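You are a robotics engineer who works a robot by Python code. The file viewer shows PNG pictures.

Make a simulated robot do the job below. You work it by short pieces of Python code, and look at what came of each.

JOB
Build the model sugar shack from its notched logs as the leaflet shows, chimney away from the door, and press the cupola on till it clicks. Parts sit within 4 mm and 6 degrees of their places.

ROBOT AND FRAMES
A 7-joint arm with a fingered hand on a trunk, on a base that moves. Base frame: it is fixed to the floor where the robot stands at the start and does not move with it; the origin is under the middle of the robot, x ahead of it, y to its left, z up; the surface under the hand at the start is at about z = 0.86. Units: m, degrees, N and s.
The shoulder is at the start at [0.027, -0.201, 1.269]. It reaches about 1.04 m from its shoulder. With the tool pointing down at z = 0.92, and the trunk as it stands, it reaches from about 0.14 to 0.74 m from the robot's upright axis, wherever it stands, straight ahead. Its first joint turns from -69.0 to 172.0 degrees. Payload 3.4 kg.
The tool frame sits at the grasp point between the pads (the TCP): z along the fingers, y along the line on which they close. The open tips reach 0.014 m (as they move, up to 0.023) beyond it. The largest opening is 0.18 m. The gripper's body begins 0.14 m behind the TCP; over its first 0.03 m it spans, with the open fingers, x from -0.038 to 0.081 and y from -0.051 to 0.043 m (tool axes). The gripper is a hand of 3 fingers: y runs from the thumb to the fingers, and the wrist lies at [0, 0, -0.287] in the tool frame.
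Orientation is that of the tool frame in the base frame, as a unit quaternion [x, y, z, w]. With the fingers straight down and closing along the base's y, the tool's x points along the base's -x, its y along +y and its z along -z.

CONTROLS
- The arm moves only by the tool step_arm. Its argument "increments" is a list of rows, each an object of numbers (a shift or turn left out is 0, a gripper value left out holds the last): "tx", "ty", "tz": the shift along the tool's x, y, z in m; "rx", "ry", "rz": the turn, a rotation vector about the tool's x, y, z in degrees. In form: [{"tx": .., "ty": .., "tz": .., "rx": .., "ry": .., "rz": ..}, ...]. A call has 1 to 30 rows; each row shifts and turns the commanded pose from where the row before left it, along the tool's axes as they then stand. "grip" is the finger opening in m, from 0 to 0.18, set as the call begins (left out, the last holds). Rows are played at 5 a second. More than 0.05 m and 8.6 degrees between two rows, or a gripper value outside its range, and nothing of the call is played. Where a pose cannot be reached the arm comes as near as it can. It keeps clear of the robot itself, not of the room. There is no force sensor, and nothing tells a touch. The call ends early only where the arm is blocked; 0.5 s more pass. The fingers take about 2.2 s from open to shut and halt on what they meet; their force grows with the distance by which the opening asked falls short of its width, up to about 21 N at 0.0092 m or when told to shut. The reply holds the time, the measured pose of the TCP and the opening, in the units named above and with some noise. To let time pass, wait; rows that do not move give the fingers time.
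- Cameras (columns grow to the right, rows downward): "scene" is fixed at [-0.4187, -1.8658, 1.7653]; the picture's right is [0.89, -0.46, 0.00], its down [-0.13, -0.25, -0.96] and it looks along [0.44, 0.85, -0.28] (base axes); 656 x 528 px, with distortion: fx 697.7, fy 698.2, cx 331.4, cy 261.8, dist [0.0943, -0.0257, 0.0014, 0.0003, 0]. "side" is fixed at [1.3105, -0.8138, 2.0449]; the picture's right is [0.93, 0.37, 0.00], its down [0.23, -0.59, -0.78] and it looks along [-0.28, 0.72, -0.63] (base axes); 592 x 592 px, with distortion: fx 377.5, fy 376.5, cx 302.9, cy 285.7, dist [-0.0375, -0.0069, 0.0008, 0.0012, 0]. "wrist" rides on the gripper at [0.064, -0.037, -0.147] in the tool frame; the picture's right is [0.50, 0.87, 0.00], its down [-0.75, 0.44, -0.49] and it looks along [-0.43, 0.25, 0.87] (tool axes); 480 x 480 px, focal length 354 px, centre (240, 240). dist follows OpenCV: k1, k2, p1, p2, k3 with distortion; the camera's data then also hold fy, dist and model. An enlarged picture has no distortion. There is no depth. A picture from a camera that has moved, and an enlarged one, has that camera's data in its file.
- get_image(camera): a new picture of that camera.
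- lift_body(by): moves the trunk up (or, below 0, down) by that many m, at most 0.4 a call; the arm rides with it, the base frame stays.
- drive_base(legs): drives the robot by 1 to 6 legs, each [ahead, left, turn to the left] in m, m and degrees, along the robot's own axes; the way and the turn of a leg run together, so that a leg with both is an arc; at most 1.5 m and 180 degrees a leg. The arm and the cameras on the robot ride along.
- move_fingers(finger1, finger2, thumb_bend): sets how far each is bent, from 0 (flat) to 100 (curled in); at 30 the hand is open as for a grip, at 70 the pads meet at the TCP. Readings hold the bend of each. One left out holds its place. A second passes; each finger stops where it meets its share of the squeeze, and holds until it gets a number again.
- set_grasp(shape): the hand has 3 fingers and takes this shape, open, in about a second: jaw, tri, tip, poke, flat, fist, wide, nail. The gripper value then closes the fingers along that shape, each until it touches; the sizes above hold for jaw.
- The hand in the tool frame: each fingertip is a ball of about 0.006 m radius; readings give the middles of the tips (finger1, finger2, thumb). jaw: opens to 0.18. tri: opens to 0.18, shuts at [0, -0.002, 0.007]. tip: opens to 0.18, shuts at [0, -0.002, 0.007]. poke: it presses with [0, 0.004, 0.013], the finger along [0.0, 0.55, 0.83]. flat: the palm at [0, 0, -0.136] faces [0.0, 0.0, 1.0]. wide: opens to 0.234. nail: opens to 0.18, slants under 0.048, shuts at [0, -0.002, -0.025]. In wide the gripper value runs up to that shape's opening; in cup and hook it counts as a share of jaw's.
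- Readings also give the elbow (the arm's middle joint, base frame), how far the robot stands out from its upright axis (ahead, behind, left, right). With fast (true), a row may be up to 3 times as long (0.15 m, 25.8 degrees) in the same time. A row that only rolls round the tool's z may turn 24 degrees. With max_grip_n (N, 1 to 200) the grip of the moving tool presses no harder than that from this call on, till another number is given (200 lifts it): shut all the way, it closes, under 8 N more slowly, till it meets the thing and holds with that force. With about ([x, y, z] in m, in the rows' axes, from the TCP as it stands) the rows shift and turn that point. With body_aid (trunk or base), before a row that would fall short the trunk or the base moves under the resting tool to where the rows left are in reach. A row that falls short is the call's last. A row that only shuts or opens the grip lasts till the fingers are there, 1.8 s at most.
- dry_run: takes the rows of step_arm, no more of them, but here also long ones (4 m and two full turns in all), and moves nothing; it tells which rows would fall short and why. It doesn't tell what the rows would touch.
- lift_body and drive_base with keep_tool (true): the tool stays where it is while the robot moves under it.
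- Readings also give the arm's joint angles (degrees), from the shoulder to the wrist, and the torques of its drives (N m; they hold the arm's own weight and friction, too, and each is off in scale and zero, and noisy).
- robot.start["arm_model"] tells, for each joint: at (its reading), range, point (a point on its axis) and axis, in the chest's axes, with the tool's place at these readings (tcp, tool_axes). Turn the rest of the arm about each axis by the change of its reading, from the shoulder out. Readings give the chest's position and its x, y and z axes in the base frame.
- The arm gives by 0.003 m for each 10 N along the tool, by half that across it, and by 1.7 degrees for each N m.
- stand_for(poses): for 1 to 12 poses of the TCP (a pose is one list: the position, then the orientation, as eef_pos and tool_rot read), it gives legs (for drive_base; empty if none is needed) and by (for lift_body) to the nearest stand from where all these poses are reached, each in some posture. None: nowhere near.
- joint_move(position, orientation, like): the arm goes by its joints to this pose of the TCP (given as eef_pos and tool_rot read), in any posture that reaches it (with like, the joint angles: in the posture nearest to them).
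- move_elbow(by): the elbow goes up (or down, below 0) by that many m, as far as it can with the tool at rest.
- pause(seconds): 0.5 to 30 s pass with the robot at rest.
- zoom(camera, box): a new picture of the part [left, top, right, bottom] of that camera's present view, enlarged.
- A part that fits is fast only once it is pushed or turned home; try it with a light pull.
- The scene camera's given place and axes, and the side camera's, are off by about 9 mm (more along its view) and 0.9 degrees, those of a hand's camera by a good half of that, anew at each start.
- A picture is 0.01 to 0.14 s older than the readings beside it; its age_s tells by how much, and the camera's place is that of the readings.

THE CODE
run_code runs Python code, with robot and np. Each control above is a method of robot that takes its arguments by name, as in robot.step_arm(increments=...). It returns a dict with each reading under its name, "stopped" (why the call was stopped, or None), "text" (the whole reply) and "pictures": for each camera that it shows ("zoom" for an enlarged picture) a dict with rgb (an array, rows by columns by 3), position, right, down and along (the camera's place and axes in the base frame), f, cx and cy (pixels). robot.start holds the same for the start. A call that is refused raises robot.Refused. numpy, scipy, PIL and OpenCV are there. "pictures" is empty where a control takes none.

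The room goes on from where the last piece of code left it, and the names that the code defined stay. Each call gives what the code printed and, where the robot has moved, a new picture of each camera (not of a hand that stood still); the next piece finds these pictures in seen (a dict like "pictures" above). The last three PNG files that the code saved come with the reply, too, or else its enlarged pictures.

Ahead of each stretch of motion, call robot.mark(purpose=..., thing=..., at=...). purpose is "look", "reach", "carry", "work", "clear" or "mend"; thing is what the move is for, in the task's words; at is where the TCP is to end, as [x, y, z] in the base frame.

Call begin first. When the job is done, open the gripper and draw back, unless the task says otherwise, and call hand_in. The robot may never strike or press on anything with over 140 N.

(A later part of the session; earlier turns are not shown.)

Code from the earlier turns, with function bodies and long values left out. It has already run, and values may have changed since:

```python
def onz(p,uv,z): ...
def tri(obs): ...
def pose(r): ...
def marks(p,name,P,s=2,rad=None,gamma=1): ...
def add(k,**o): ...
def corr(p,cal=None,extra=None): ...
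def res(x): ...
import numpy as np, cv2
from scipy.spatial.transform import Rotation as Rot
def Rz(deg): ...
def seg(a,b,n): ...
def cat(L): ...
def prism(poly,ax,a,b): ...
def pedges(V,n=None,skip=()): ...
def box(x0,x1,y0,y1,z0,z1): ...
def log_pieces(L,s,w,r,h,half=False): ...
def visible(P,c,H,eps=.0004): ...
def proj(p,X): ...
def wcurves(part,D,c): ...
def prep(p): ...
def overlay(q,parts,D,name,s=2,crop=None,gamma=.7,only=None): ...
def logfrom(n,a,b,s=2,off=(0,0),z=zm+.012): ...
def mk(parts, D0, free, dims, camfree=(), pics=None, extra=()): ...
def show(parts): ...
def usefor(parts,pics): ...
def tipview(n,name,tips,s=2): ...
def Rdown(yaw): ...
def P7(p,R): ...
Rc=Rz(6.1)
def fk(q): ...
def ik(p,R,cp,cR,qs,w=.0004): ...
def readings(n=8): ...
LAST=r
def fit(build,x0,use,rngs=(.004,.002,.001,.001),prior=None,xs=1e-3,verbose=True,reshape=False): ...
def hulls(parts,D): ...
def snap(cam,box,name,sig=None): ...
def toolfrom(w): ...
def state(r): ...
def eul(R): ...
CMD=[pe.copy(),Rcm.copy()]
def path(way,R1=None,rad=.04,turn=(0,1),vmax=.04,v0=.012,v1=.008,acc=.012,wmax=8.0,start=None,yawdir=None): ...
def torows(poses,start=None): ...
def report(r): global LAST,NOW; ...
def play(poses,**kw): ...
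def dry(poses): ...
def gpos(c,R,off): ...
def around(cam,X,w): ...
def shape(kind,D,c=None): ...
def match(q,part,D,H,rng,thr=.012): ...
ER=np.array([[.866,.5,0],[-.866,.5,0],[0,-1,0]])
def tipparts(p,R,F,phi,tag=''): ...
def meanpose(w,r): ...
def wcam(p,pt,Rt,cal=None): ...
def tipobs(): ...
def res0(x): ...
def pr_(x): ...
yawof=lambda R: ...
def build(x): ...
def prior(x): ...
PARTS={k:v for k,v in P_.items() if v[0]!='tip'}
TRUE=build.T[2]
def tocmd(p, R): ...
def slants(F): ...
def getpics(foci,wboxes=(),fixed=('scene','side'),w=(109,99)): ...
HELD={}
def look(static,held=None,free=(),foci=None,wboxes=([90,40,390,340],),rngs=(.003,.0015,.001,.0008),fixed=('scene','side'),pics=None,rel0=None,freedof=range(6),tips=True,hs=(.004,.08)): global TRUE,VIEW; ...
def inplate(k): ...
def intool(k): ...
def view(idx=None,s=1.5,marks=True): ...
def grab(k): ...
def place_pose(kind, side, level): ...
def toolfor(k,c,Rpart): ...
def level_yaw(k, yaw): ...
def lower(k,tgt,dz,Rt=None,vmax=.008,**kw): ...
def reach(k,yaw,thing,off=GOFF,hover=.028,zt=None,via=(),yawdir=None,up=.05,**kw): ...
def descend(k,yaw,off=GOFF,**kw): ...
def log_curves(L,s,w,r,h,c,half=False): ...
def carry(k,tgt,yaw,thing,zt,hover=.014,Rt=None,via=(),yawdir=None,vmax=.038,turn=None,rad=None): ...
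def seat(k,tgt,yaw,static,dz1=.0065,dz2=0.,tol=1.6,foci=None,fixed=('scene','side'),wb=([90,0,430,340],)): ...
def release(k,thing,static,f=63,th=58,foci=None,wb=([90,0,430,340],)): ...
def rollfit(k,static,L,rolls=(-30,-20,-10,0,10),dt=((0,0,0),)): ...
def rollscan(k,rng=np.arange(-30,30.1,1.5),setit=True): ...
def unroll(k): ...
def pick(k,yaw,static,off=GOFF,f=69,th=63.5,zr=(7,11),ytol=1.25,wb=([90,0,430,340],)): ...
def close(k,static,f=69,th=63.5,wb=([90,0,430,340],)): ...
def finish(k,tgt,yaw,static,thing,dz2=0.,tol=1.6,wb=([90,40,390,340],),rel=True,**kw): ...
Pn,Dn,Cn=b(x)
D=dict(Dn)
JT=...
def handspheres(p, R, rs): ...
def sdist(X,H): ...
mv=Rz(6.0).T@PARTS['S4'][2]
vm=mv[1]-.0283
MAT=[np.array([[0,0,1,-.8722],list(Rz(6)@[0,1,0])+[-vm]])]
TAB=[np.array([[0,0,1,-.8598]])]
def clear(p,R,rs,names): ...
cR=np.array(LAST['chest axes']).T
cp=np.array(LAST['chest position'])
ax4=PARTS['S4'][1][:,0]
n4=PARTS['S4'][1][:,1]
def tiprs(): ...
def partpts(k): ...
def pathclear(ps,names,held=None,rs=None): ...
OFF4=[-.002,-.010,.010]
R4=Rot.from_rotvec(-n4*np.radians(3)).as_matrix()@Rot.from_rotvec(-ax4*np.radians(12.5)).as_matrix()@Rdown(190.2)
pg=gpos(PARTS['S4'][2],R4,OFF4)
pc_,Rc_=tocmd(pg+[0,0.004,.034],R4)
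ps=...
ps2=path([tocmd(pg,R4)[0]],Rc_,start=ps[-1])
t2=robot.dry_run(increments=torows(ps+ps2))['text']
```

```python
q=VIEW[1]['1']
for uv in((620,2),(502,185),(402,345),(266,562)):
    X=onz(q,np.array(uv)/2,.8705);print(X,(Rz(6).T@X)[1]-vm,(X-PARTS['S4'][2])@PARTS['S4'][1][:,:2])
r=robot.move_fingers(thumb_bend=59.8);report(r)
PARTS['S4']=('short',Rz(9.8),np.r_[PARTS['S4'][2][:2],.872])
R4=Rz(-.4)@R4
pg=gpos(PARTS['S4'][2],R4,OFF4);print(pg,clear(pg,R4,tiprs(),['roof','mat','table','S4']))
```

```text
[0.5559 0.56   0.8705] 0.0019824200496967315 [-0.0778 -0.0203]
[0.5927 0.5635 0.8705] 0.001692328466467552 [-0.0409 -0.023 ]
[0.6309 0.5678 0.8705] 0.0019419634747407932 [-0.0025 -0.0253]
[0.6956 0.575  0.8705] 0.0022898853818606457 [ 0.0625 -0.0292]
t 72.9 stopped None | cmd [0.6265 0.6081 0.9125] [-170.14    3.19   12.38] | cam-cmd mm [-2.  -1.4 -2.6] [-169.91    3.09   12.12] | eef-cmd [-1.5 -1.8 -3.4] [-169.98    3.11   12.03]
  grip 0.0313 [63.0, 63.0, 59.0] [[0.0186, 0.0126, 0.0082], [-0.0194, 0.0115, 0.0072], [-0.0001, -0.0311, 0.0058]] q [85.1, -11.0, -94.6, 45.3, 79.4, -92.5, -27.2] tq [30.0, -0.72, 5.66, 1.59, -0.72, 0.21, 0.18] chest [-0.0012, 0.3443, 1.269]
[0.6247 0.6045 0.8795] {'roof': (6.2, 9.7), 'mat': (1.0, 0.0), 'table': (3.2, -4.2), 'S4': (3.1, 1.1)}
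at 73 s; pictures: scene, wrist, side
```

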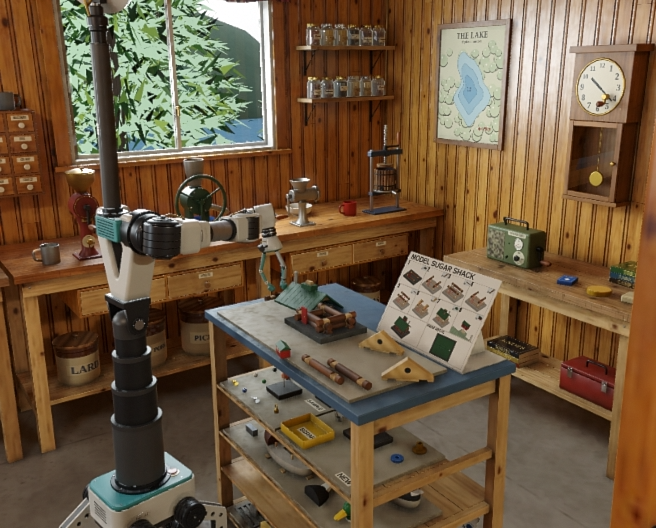

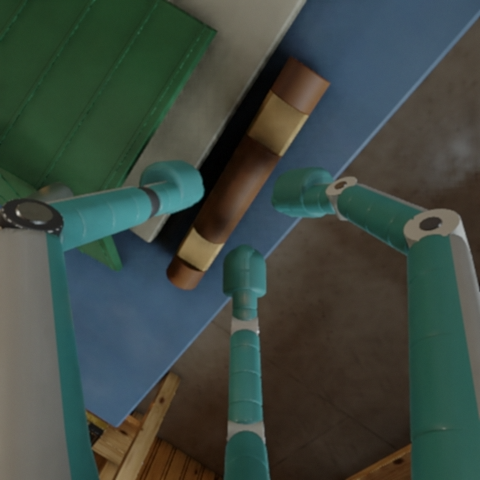

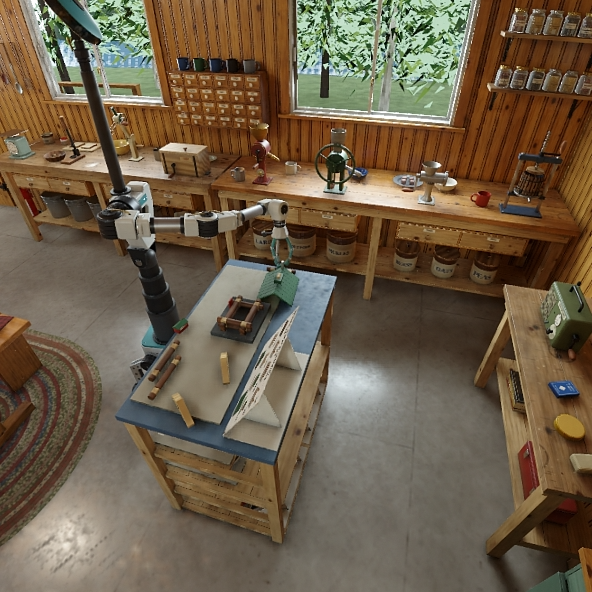

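```python
vm+=.002;MAT=[np.array([[0,0,1,-.8722],list(Rz(6)@[0,1,0])+[-vm]])]
pc_,Rc_=tocmd(pg+[0,0,.0005],R4)
r=play(path([pc_+[0,.001,.02],pc_],Rc_,rad=.005,turn=(0,.4),v0=.005,v1=.003,acc=.003,vmax=.01))
look(['roof','S4'],foci=[PARTS['S4'][2]],wboxes=([60,40,400,380],));print(intool('S4'));rollscan('S4');print(clear(*TRUE,tiprs(),['roof','mat','table','S4']));view([1],s=1.5)
```

```text
t 74.4 stopped None | cmd [0.6265 0.6061 0.8823] [-170.4     3.11   12.84] | cam-cmd mm [-2.2  0.9  0.1] [-170.29    3.11   12.73] | eef-cmd [ 0.2  0.4 -0.7] [-170.41    3.09   12.82]
  grip 0.0313 [63.0, 63.0, 59.0] [[0.0186, 0.0126, 0.0082], [-0.0194, 0.0115, 0.0072], [-0.0001, -0.0311, 0.0058]] q [83.7, -12.9, -97.6, 41.5, 80.3, -90.2, -28.0] tq [28.74, -1.52, 5.62, 1.48, -0.77, 0.28, 0.18] chest [-0.0018, 0.3433, 1.2673]
fit n 491 median px 0.47 {'0:roof': 44, '0:S4': 173, '1:roof': 43, '1:S4': 170, '2:f0': 10, '2:f1': 12, '2:f2': 7, '3:f0': 13, '3:f1': 19}
true-cmd mm [-1.5 -0.9  0.3] true [0.625  0.6052 0.8825] [-170.34    3.08   12.78] vs reading [-0.5 -1.5  0.5] [-0.01  0.02  0.01]
[-1.4 -9.9 13.1]
roll S4 [-0.9 -1.5 -0.8] peak [0.31 0.28]
{'roof': (7.2, 8.1), 'mat': (4.2, 3.3), 'table': (6.2, -1.2), 'S4': (3.8, 1.5)}
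at 74 s; pictures: scene, wrist, side, v0.png
```

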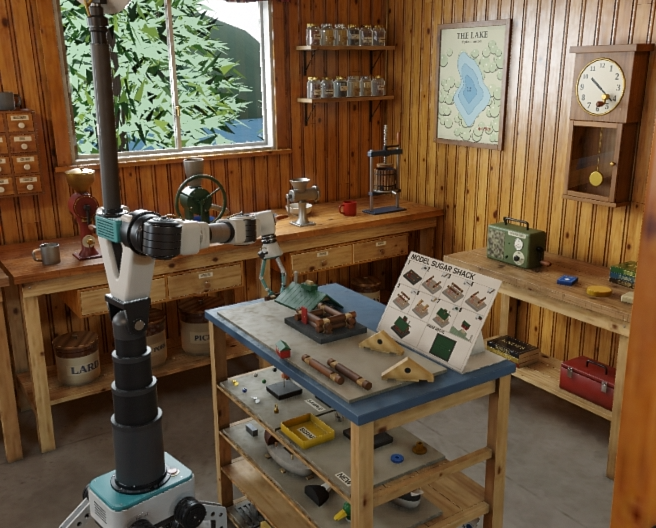

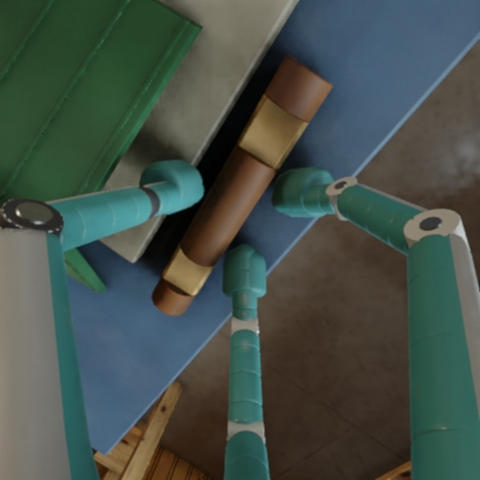

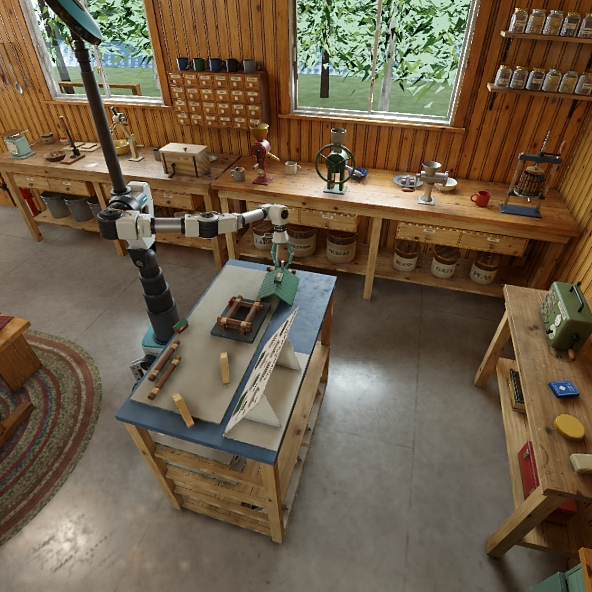

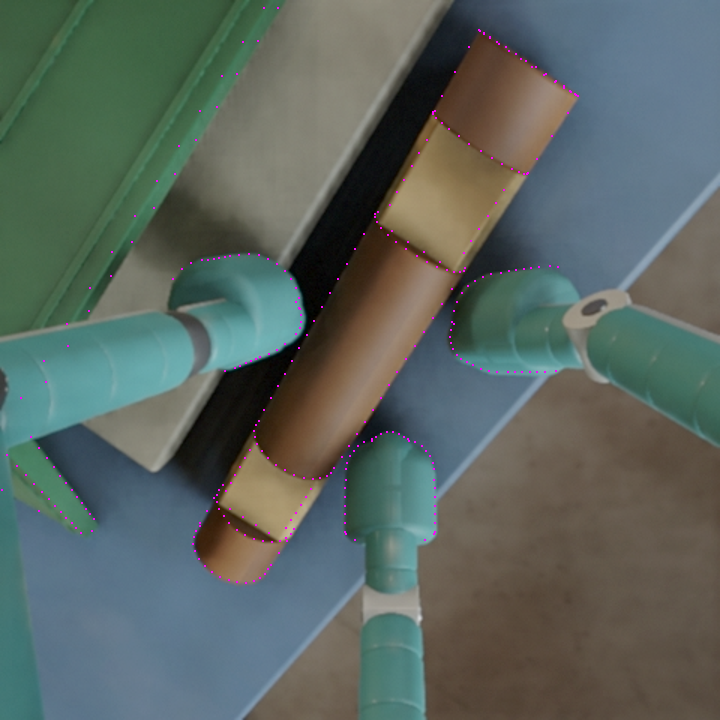

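```python
pg=gpos(PARTS['S4'][2],TRUE[1],[-.0014,-.010,.0098])
pc_,Rc_=tocmd(pg,TRUE[1])
r=play(path([pc_],Rc_,v0=.002,v1=.002,acc=.001,vmax=.002))
look(['roof','S4'],foci=[PARTS['S4'][2]],wboxes=([60,40,400,380],));o=intool('S4');print(o);print(clear(*TRUE,tiprs(),['roof','mat','table','S4']))
if o[2]<11.2 and abs(o[1]+10)<1.5: close('S4',['roof'],wb=([60,40,400,380],))
view([1],s=1.5)
```

```text
t 75.1 stopped None | cmd [0.6268 0.6054 0.879 ] [-170.4     3.11   12.84] | cam-cmd mm [-1.7 -1.8  1.4] [-170.29    3.18   12.8 ] | eef-cmd [-2.2 -0.4  2.1] [-170.41    3.09   12.82]
  grip 0.0313 [63.0, 63.0, 59.0] [[0.0186, 0.0126, 0.0082], [-0.0194, 0.0115, 0.0072], [-0.0001, -0.0311, 0.0058]] q [83.4, -12.4, -97.6, 42.4, 80.1, -90.0, -27.6] tq [28.84, -0.94, 5.37, 1.62, -0.72, 0.26, 0.21] chest [-0.0018, 0.3433, 1.2673]
fit n 486 median px 0.5 {'0:roof': 44, '0:S4': 176, '1:roof': 41, '1:S4': 175, '2:f0': 7, '2:f1': 9, '2:f2': 6, '3:f0': 12, '3:f1': 16}
true-cmd mm [-2.3 -1.5  1. ] true [0.6245 0.6039 0.88  ] [-170.32    3.1    12.81] vs reading [-0.4 -0.4 -0.7] [-0.    0.03  0.03]
[-2.3 -9.4 10.5]
{'roof': (6.1, 8.8), 'mat': (1.7, 0.8), 'table': (3.7, -3.7), 'S4': (2.6, 0.4)}
t 76.4 stopped None | cmd [0.6268 0.6054 0.879 ] [-170.4     3.11   12.84] | cam-cmd mm [-1.9 -1.7  1.7] [-170.3     3.17   12.8 ] | eef-cmd [-2.4 -0.3  2.3] [-170.41    3.09   12.82]
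  grip 0.0172 [68.0, 69.0, 62.0] [[0.0091, 0.0045, 0.0078], [-0.0085, 0.0052, 0.0082], [0.0, -0.0269, 0.008]] q [83.5, -12.5, -97.6, 42.3, 80.1, -90.1, -27.6] tq [28.55, 0.06, 5.16, 1.76, -0.66, 0.19, 0.14] chest [-0.002, 0.3433, 1.2673]
fit n 620 median px 0.43 
true-cmd mm [-2.5 -1.4  1.5] true [0.6243 0.604  0.8805] [-170.35    3.1    12.8 ] vs reading [-0.4 -0.4 -0.5] [0.01 0.03 0.  ]
 held S4 in tool [ -2.6 -10.6  10.9] S4 [0.6294 0.5919 0.8724] [ 9.63 -0.2   1.34]
roll S4 [-1.3 -0.8 -1. ] peak [0.22 0.31]
at 76 s; pictures: scene, wrist, side, v0.png
```

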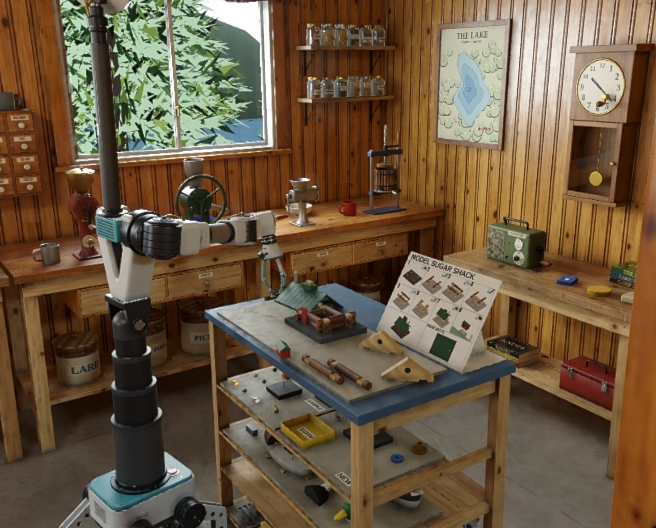

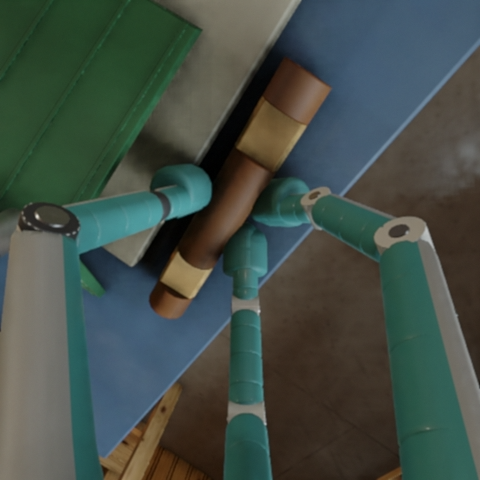

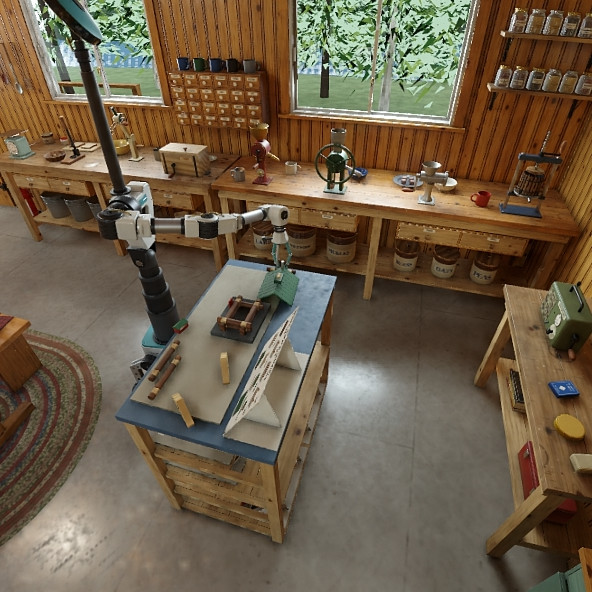

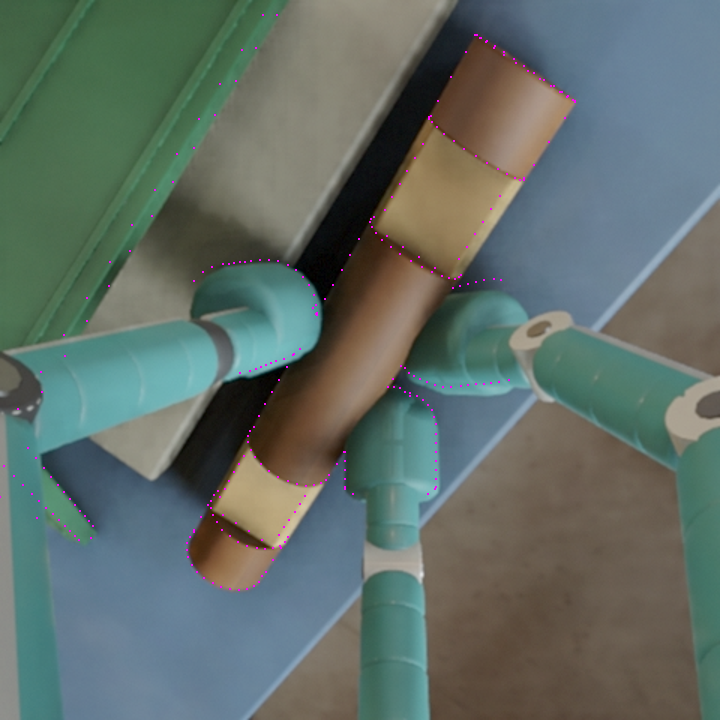

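```python
def carry(k,tgt,yaw,thing,zt,hover=.014,Rt=None,via=(),yawdir=None,vmax=.038,turn=None,rad=None,check=(),first=None,go=True,zt2=None):
    Rt=level_yaw(k,yaw) if Rt is None else Rt
    pt,Rtt=toolfor(k,tgt,Rt);pc_,Rc_=tocmd(pt+[0,0,hover],Rtt);zt2=zt2 or zt
    ps=path([np.r_[CMD[0][:2],zt] if first is None else first]+list(via)+[np.r_[pc_[:2],zt2],pc_],Rc_,rad=rad or [min(.05,zt-CMD[0][2]-.025)]+[.06]*len(via)+[min(.045,zt2-pc_[2]-.012)],turn=turn or [.04,.03],v0=.005,v1=.005,acc=.009,vmax=vmax,yawdir=yawdir)
    if check: pathclear(ps,check,held=k)
    t=dry(ps)
    if not go: return ps
    if 'every row is in reach' not in t: raise Exception('reach')
    robot.mark(purpose='carry',thing=thing,at=list(map(float,pt)))
    return play(ps)
tgt=place_pose('short',1,.036)+Rc@[-.0005,-.0004,0]
ST_=['plate','S1','S2','L3','L4','S3']
ps=carry('S4',tgt,6.0,'short log',1.025,first=np.r_[CMD[0][:2]+[-.015,.003],1.025],rad=[.04,.04],turn=[.1,.03],check=['roof','plate','L3','L4'],go=False,zt2=1.01)
```

```text
clearance mm (links, cups, held): {'roof': [8.6, 10.9, 22.5], 'plate': [34.9, 29.5, 8.0], 'L3': [20.3, 11.3, 7.8], 'L4': [25.4, 16.5, 7.8]}
17 rows; dry: every row is in reach
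fingertips at the last pose, as now bent (base frame): [[0.599, 0.278, 0.941], [0.616, 0.28, 0.942], [0.611, 0.249, 0.948]]
at 76 s; pictures: scene, wrist, side
```

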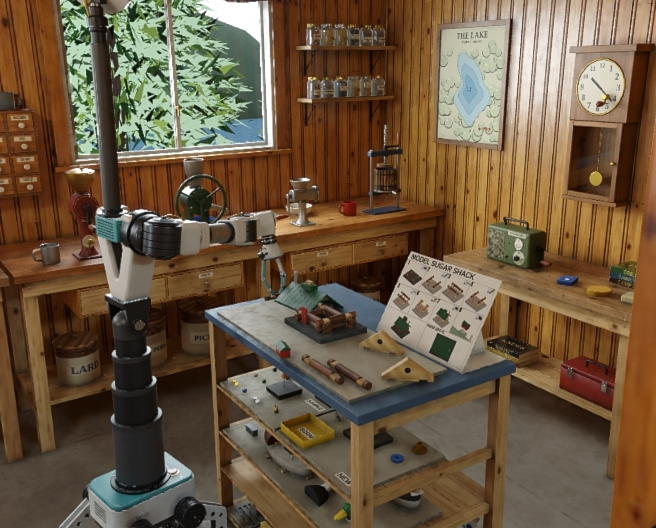

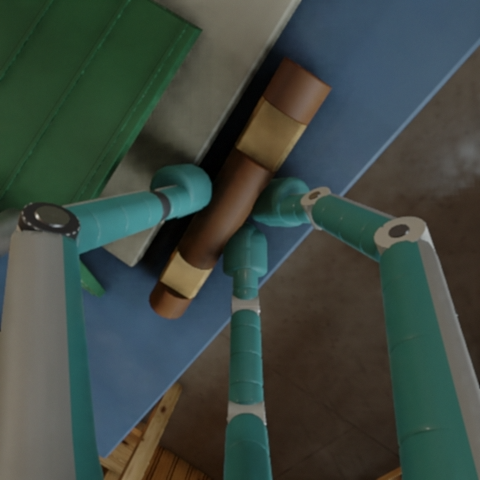

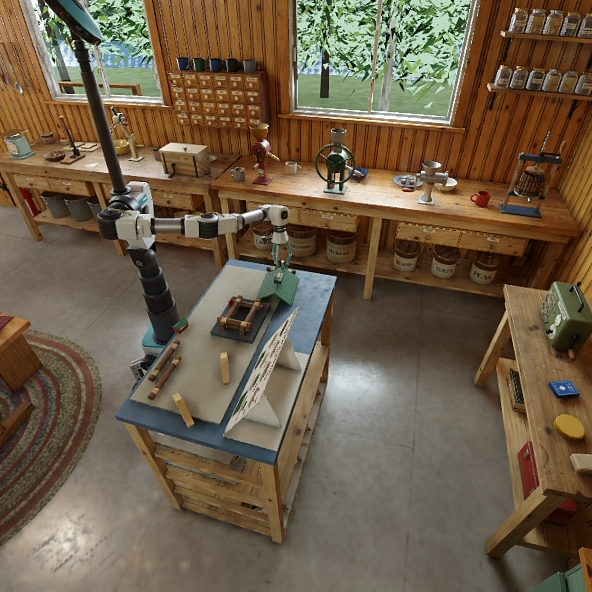

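```python
r=carry('S4',tgt,6.0,'short log',1.025,first=np.r_[CMD[0][:2]+[-.015,.003],1.025],rad=[.04,.04],turn=[.1,.03],zt2=1.01)
look(ST_,held='S4',foci=[tgt],rngs=(.005,.003,.0015,.001,.0008));print(inplate('S4'));rollscan('S4');view([1,2])
```

```text
17 rows; dry: every row is in reach
fingertips at the last pose, as now bent (base frame): [[0.599, 0.278, 0.941], [0.616, 0.28, 0.942], [0.611, 0.249, 0.948]]
t 81.1 stopped None | cmd [0.6095 0.2768 0.9489] [-174.08    2.9    11.87] | cam-cmd mm [-2.5  0.8  2.3] [-174.01    2.76   11.84] | eef-cmd [0.8 0.6 2.1] [-173.95    2.72   11.87]
  grip 0.0168 [69.0, 69.0, 62.0] [[0.0082, 0.004, 0.0084], [-0.0071, 0.0045, 0.0078], [0.001, -0.0271, 0.0079]] q [89.7, 42.8, -93.5, 106.8, 81.2, -96.8, -16.3] tq [25.06, 0.63, 9.41, 2.68, -0.79, 0.15, 0.16] chest [-0.0012, 0.3413, 1.2648]
fit n 1189 median px 0.49 
true-cmd mm [-1.   0.9  1.7] true [0.6085 0.2777 0.9506] [-174.      2.74   11.83] vs reading [-0.2  0.2 -0.5] [ 0.02  0.   -0.01]
 held S4 in tool [ -2.4 -11.4  10.8] S4 [0.6127 0.2647 0.9424] [ 6.22  0.06 -0.37]
(array([ 1.1, 71. , 50.4]), array([ 0.21,  0.06, -0.37]))
roll S4 [1.  0.7 0.9] peak [0.54 0.64]
at 81 s; pictures: scene, wrist, side, v0.png, v1.png
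```

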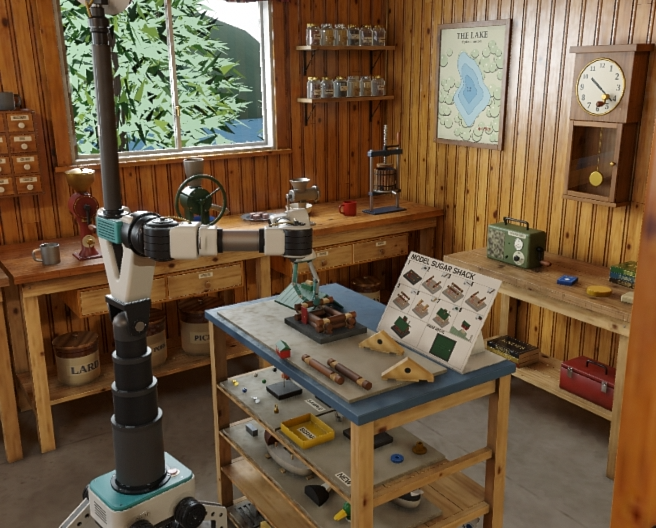

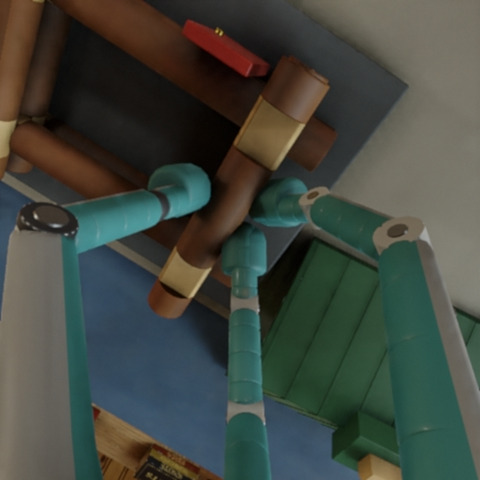

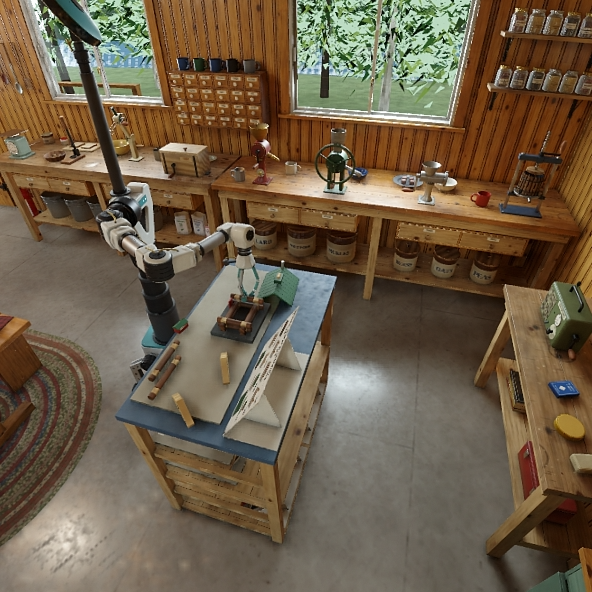

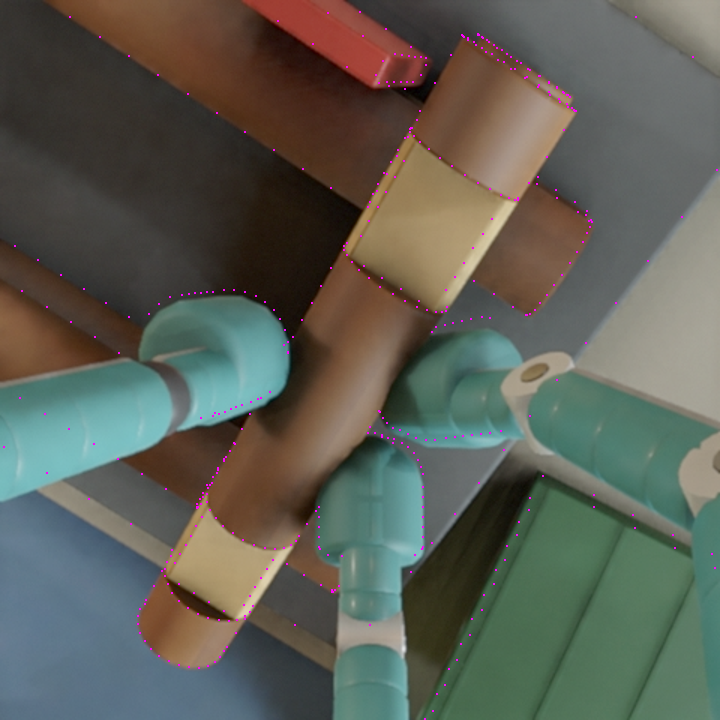

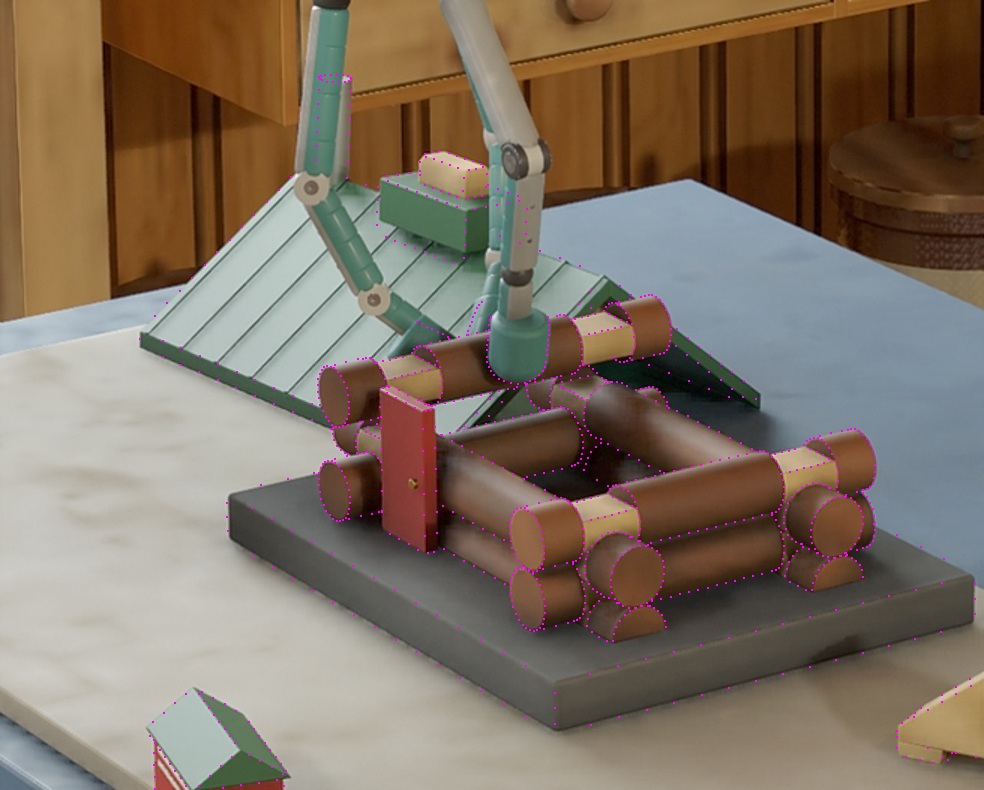

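```python
ok=seat('S4',tgt,6.0,ST_,wb=([90,40,390,340],))
if ok: release('S4','short log',ST_,wb=([90,40,390,340],))
rollscan('S4');view([3])
```

```text
roll S4 [1.  0.7 0.9] peak [0.54 0.64]
t 82.0 stopped None | cmd [0.6081 0.2754 0.9408] [-174.25    2.97   12.81] | cam-cmd mm [-3.   0.3  3.6] [-173.93    2.8    12.64] | eef-cmd [-1.6 -0.3  1.7] [-173.91    2.91   12.58]
  grip 0.0168 [69.0, 69.0, 62.0] [[0.0082, 0.004, 0.0084], [-0.0071, 0.0045, 0.0078], [0.001, -0.0271, 0.0079]] q [89.0, 42.9, -94.0, 107.1, 80.2, -96.6, -15.9] tq [24.02, 0.37, 9.44, 1.52, -0.83, 0.33, 0.17] chest [-0.0013, 0.3412, 1.2648]
fit n 1223 median px 0.58 
true-cmd mm [-1.8  0.2  1.7] true [0.6063 0.2757 0.9425] [-173.98    2.83   12.61] vs reading [ 0.5  0.2 -0.9] [-0.    0.02 -0.06]
 held S4 in tool [ -2.7 -11.4  11.4] S4 [0.6108 0.2625 0.934 ] [ 6.17 -0.13 -1.18]
err [-0.6 -0.6  5.9] (array([-1.1, 69. , 41.9]), array([ 0.17, -0.13, -1.18]))
t 83.0 stopped None | cmd [0.6086 0.2761 0.9348] [-174.42    2.97   12.81] | cam-cmd mm [-1.1  0.8  2.6] [-174.39    2.83   12.57] | eef-cmd [-1.8 -0.3  2.8] [-174.52    2.62   12.65]
  grip 0.0168 [69.0, 69.0, 62.0] [[0.0082, 0.004, 0.0084], [-0.0067, 0.0042, 0.007], [0.001, -0.0271, 0.0079]] q [88.5, 42.7, -94.1, 106.7, 79.9, -96.3, -15.5] tq [23.85, 0.58, 9.14, 1.39, -0.87, 0.04, 0.17] chest [-0.0013, 0.3416, 1.2648]
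fit n 1301 median px 0.55 
true-cmd mm [-1.7 -0.   2.1] true [0.6069 0.2761 0.9369] [-174.48    2.75   12.59] vs reading [-0.2 -0.3 -0.6] [ 0.02 -0.02 -0.02]
 held S4 in tool [ -2.5 -11.3  10.8] S4 [0.6111 0.2631 0.9289] [ 6.07 -0.78 -0.25]
err [-0.2 -0.   0.9] (array([-0.7, 69.5, 36.9]), array([ 0.06, -0.78, -0.25]))
t 84.2 stopped None | cmd [0.6086 0.2761 0.9348] [-174.42    2.97   12.81] | cam-cmd mm [-1.5  0.5  3. ] [-174.4     2.82   12.55] | eef-cmd [-2.1 -0.7  3.2] [-174.52    2.62   12.65]
  grip 0.0352 [63.0, 63.0, 57.0] [[0.0196, 0.0107, 0.0084], [-0.0187, 0.0112, 0.0081], [-0.0002, -0.0358, 0.0065]] q [88.5, 42.7, -94.1, 106.8, 79.9, -96.3, -15.5] tq [25.1, 0.97, 9.44, 2.42, -0.64, 0.11, 0.07] chest [-0.0013, 0.3414, 1.2648]
fit n 1321 median px 0.54 
true-cmd mm [-2.2 -0.5  2.2] true [0.6064 0.2757 0.937 ] [-174.44    2.75   12.58] vs reading [-0.4 -0.3 -0.9] [ 0.03 -0.02  0.02]
 S4 [0.6111 0.2629 0.9281] [ 5.9  -0.04 -0.96]
placed (array([-0.7, 69.4, 36. ]), array([-0.11, -0.04, -0.96]))
roll S4 [-0.4 -0.3 -0.3] peak [0.62 0.54]
at 84 s; pictures: scene, wrist, side, v0.png
```

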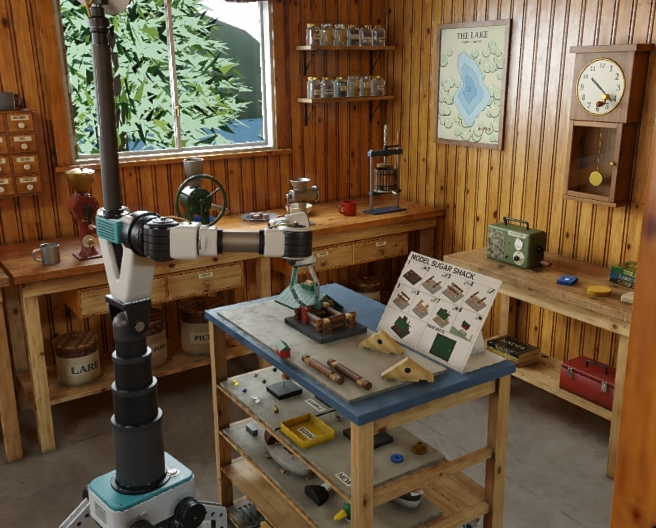

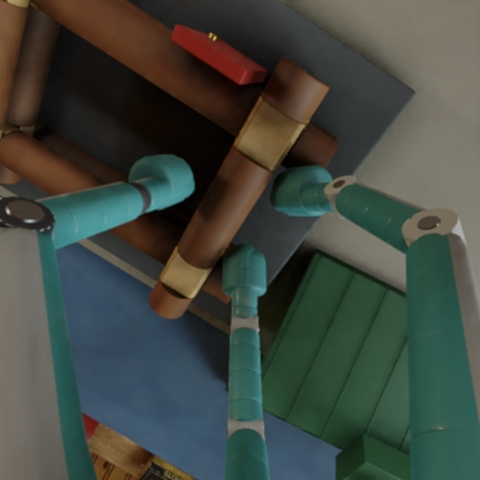

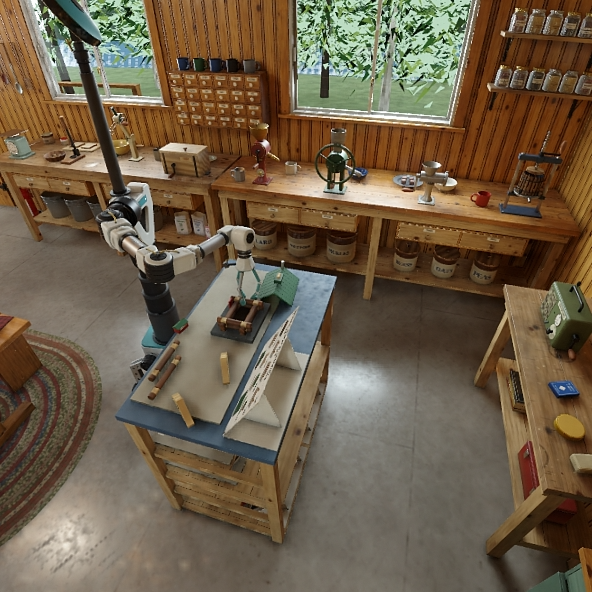

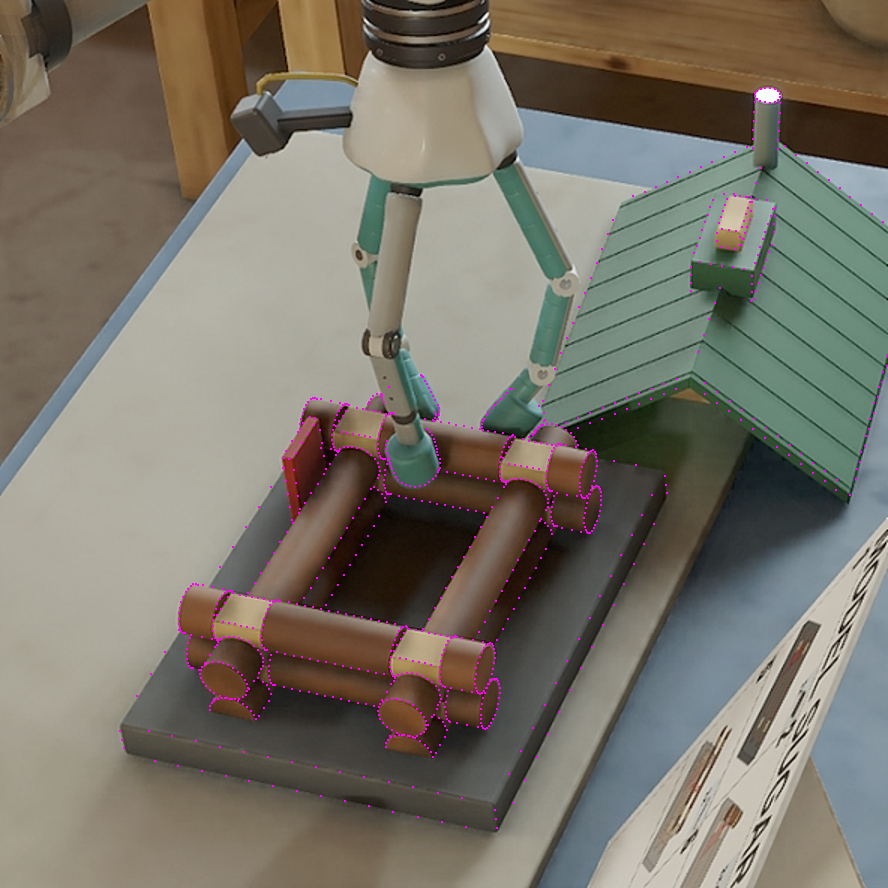

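```python
GOFF=[0,-.0103,.0085]
r=reach('L1',96,'long log',off=GOFF,up=.06)
look(['cup'],free=['L1','L2'],foci=[PARTS['L1'][2]],wboxes=([90,0,430,340],));print(intool('L1'));rollscan('L1')
for k in('L1','L2'): PARTS[k]=('long',Rz(yawof(PARTS[k][1])),PARTS[k][2])
print(clear(gpos(PARTS['L1'][2],Rdown(96),GOFF),Rdown(96),tiprs(),['L1','L2']));view([1])
```

```text
17 rows; dry: every row is in reach
fingertips at the last pose, as now bent (base frame): [[0.466, -0.106, 0.912], [0.47, -0.143, 0.912], [0.421, -0.129, 0.913]]
t 88.0 stopped None | cmd [ 0.4585 -0.1247  0.9184] [95.97  0.22  0.23] | cam-cmd mm [-1.8  0.3  1.1] [96.33  0.12  0.43] | eef-cmd [-2.6 -1.1  2.4] [96.16  0.05  0.57]
  grip 0.0352 [63.0, 63.0, 57.0] [[0.0196, 0.0107, 0.0084], [-0.0187, 0.0112, 0.0081], [-0.0002, -0.0358, 0.0065]] q [85.5, 104.0, -94.2, 121.5, 85.8, -81.3, 27.0] tq [4.93, 2.58, 8.4, 1.94, -0.73, 0.4, 0.16] chest [-0.0026, 0.3366, 1.2654]
fit n 1335 median px 0.39 
true-cmd mm [-3.3 -1.9  1.6] true [ 0.4552 -0.1266  0.92  ] [96.25  0.06  0.47] vs reading [-1.1 -1.5 -0.1] [ 0.03 -0.03  0.01]
 L1 [ 0.4459 -0.1262  0.8839] [95.96  0.02 -0.41]
 L2 [ 0.4994 -0.1932  0.8839] [95.25  0.03 -1.06]
[ 1.4 -8.9 36.2]
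roll L1 [-8.3  2.1  0.5] peak [0.2  0.33]
{'L1': (3.1, 1.0), 'L2': (5.0, -3.3)}
at 88 s; pictures: scene, wrist, side, v0.png
```

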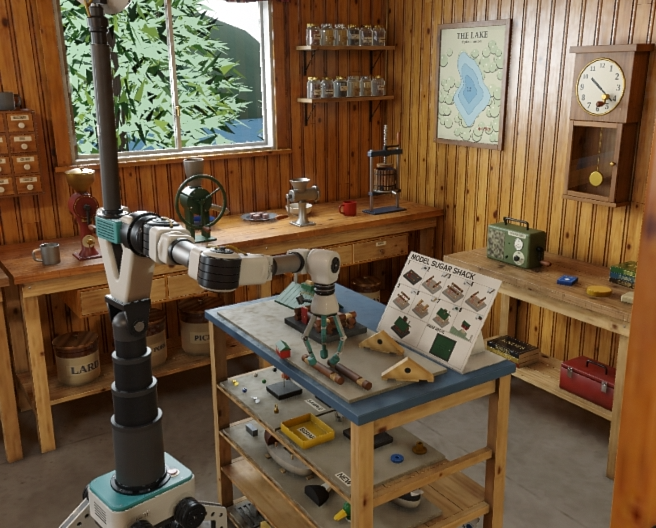

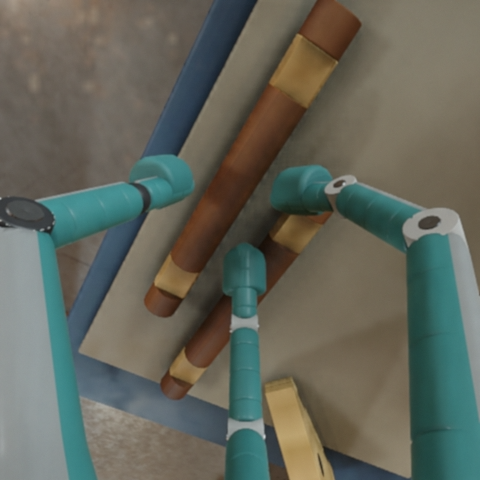

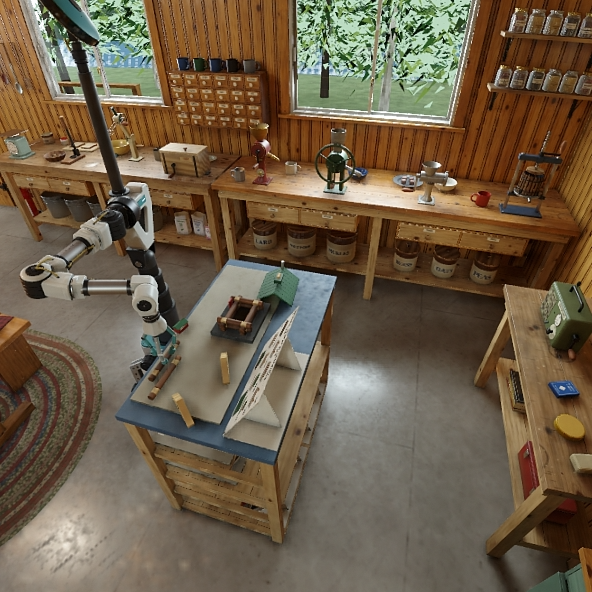

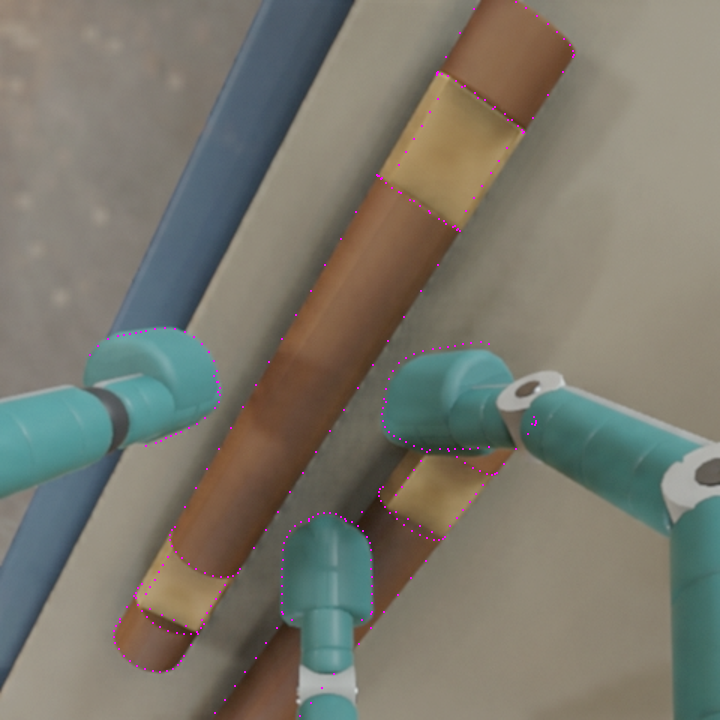

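```python
print(pick('L1',96,['L2','cup'],off=GOFF,zr=(6.5,10.8)));rollscan('L2');view([1])
```

```text
t 89.4 stopped None | cmd [ 0.4594 -0.1233  0.8908] [95.71  0.16 -0.24] | cam-cmd mm [-1.9  1.4  3. ] [95.82  0.18 -0.39] | eef-cmd [-1.6 -2.6  3.2] [95.75  0.1  -0.4 ]
  grip 0.0352 [63.0, 63.0, 57.0] [[0.0196, 0.0107, 0.0084], [-0.0187, 0.0112, 0.0081], [-0.0002, -0.0358, 0.0065]] q [83.2, 103.6, -96.8, 121.1, 83.2, -76.2, 28.1] tq [4.87, 2.89, 8.87, 1.83, -0.51, 0.2, 0.2] chest [-0.0026, 0.3367, 1.2654]
fit n 646 median px 0.54 
true-cmd mm [-2.4 -2.7  2.6] true [ 0.4571 -0.126   0.8933] [95.76  0.12 -0.42] vs reading [-0.6 -2.1 -0.6] [ 0.02 -0.02 -0.03]
in tool [  0.8 -11.2   9.3]
t 90.8 stopped None | cmd [ 0.4594 -0.1233  0.8908] [95.71  0.16 -0.24] | cam-cmd mm [-1.  -0.5  2. ] [95.65  0.09 -0.26] | eef-cmd [-0.9 -2.4  0.8] [95.68  0.18 -0.32]
  grip 0.017 [70.0, 69.0, 62.0] [[0.0063, 0.004, 0.0073], [-0.007, 0.004, 0.0077], [-0.0009, -0.0273, 0.0085]] q [83.2, 103.5, -96.8, 121.1, 83.3, -76.3, 28.1] tq [5.53, 3.98, 8.63, 2.58, -0.71, 0.43, 0.17] chest [-0.0025, 0.3367, 1.2654]
fit n 910 median px 0.55 
true-cmd mm [-2.3 -2.5  1.8] true [ 0.4571 -0.1258  0.8925] [95.66  0.11 -0.26] vs reading [-1.3 -1.   0.3] [ 0.02  0.03 -0.  ]
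 held L1 in tool [  0.6 -11.8   8.4] L1 [ 0.4454 -0.1264  0.8841] [95.46 -0.06 -4.75]
roll L1 [-2.8 -1.  -2.3] peak [0.33 0.27]
True
roll L2 [-0.2  0.3 -0.1] peak [0.27 0.32]
at 91 s; pictures: scene, wrist, side, v0.png
```

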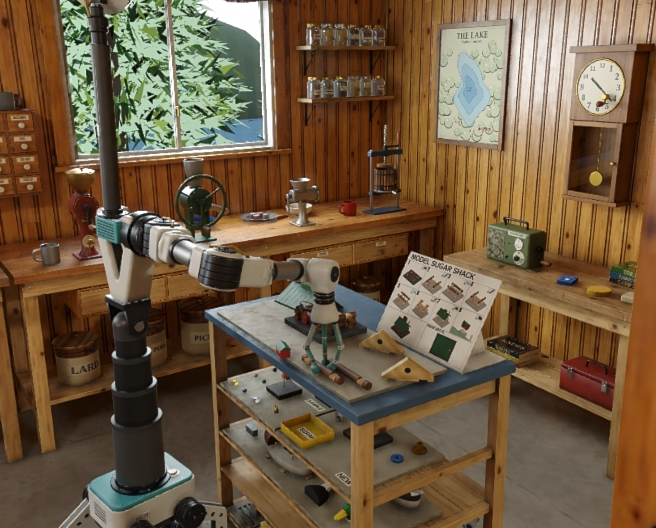

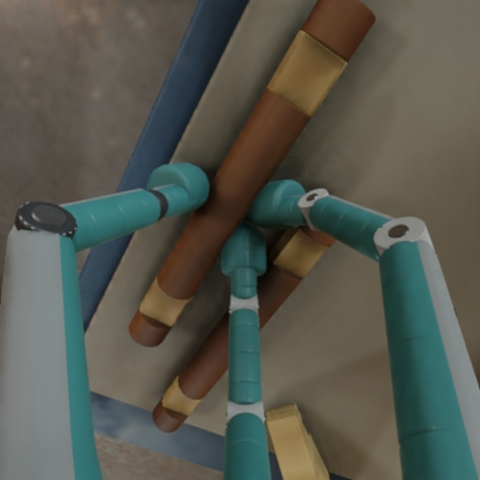

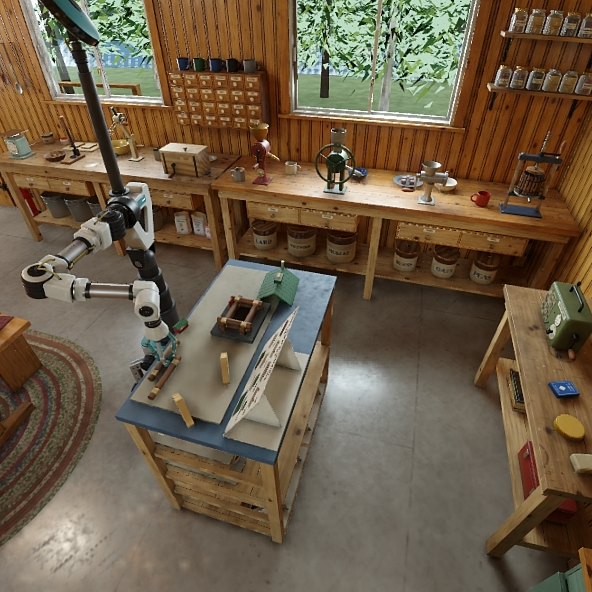

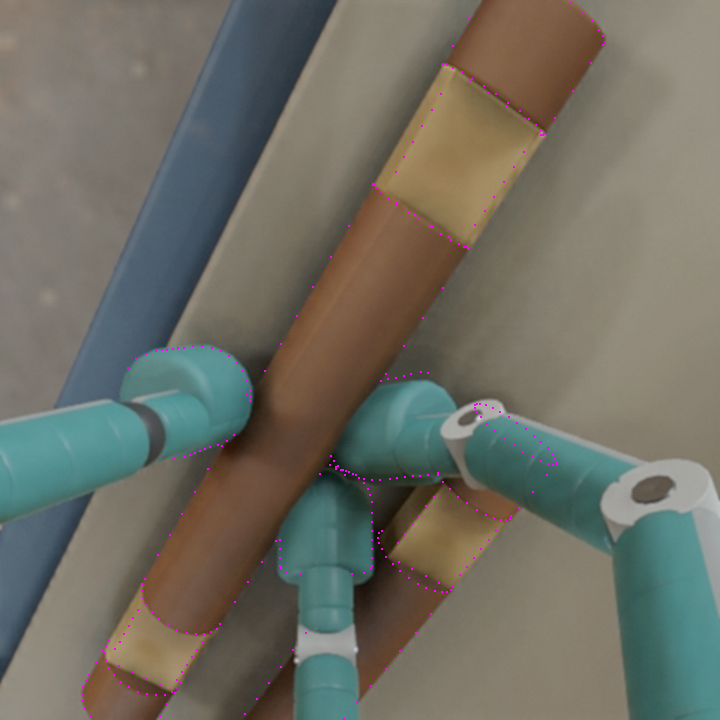

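```python
ST_=['plate','S1','S2','L3','L4','S3','S4']
tgt=place_pose('long',-1,.048)+Rc@[-.0005,-.0007,0]
r=carry('L1',tgt+Rc@[.001,0,0],96.0,'long log',1.015,check=['plate','S3','S4','cup'])
look(ST_,held='L1',foci=[tgt],wboxes=([90,0,430,340],),rngs=(.005,.003,.0015,.001,.0008));print(inplate('L1'));rollscan('L1');view([1])
```

```text
clearance mm (links, cups, held): {'plate': [13.3, 8.1, 4.1], 'S3': [38.0, 35.5, 7.6], 'S4': [38.5, 36.5, 7.4], 'cup': [75.1, 94.1, 38.2]}
16 rows; dry: every row is in reach
fingertips at the last pose, as now bent (base frame): [[0.591, 0.197, 0.954], [0.592, 0.184, 0.954], [0.561, 0.188, 0.955]]
t 94.5 stopped None | cmd [0.5893 0.1919 0.9602] [96.26  0.21  2.11] | cam-cmd mm [-1.6  2.  -0.1] [96.62  0.26  2.02] | eef-cmd [-1.3 -1.5  1. ] [96.49  0.29  2.05]
  grip 0.0167 [70.0, 69.0, 62.0] [[0.0063, 0.004, 0.0073], [-0.007, 0.004, 0.0077], [0.0002, -0.0284, 0.0074]] q [88.6, 59.9, -89.1, 111.5, 89.5, -90.4, 60.5] tq [20.68, 1.01, 9.27, 2.41, -0.63, 0.46, 0.26] chest [-0.0005, 0.3395, 1.2705]
fit n 1592 median px 0.52 
true-cmd mm [-2.  -0.6  0.4] true [0.5873 0.1913 0.9607] [96.62  0.32  2.05] vs reading [-0.5 -0.9  0. ] [-0.04  0.01  0.07]
 held L1 in tool [  0.4 -12.1   8.1] L1 [0.575  0.1902 0.953 ] [96.22 -0.21 -3.34]
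(array([-44.2,   0.8,  60.9]), array([90.22, -0.21, -3.34]))
roll L1 [-1.7 -1.9 -1.7] peak [0.3  0.23]
at 94 s; pictures: scene, wrist, side, v0.png
```

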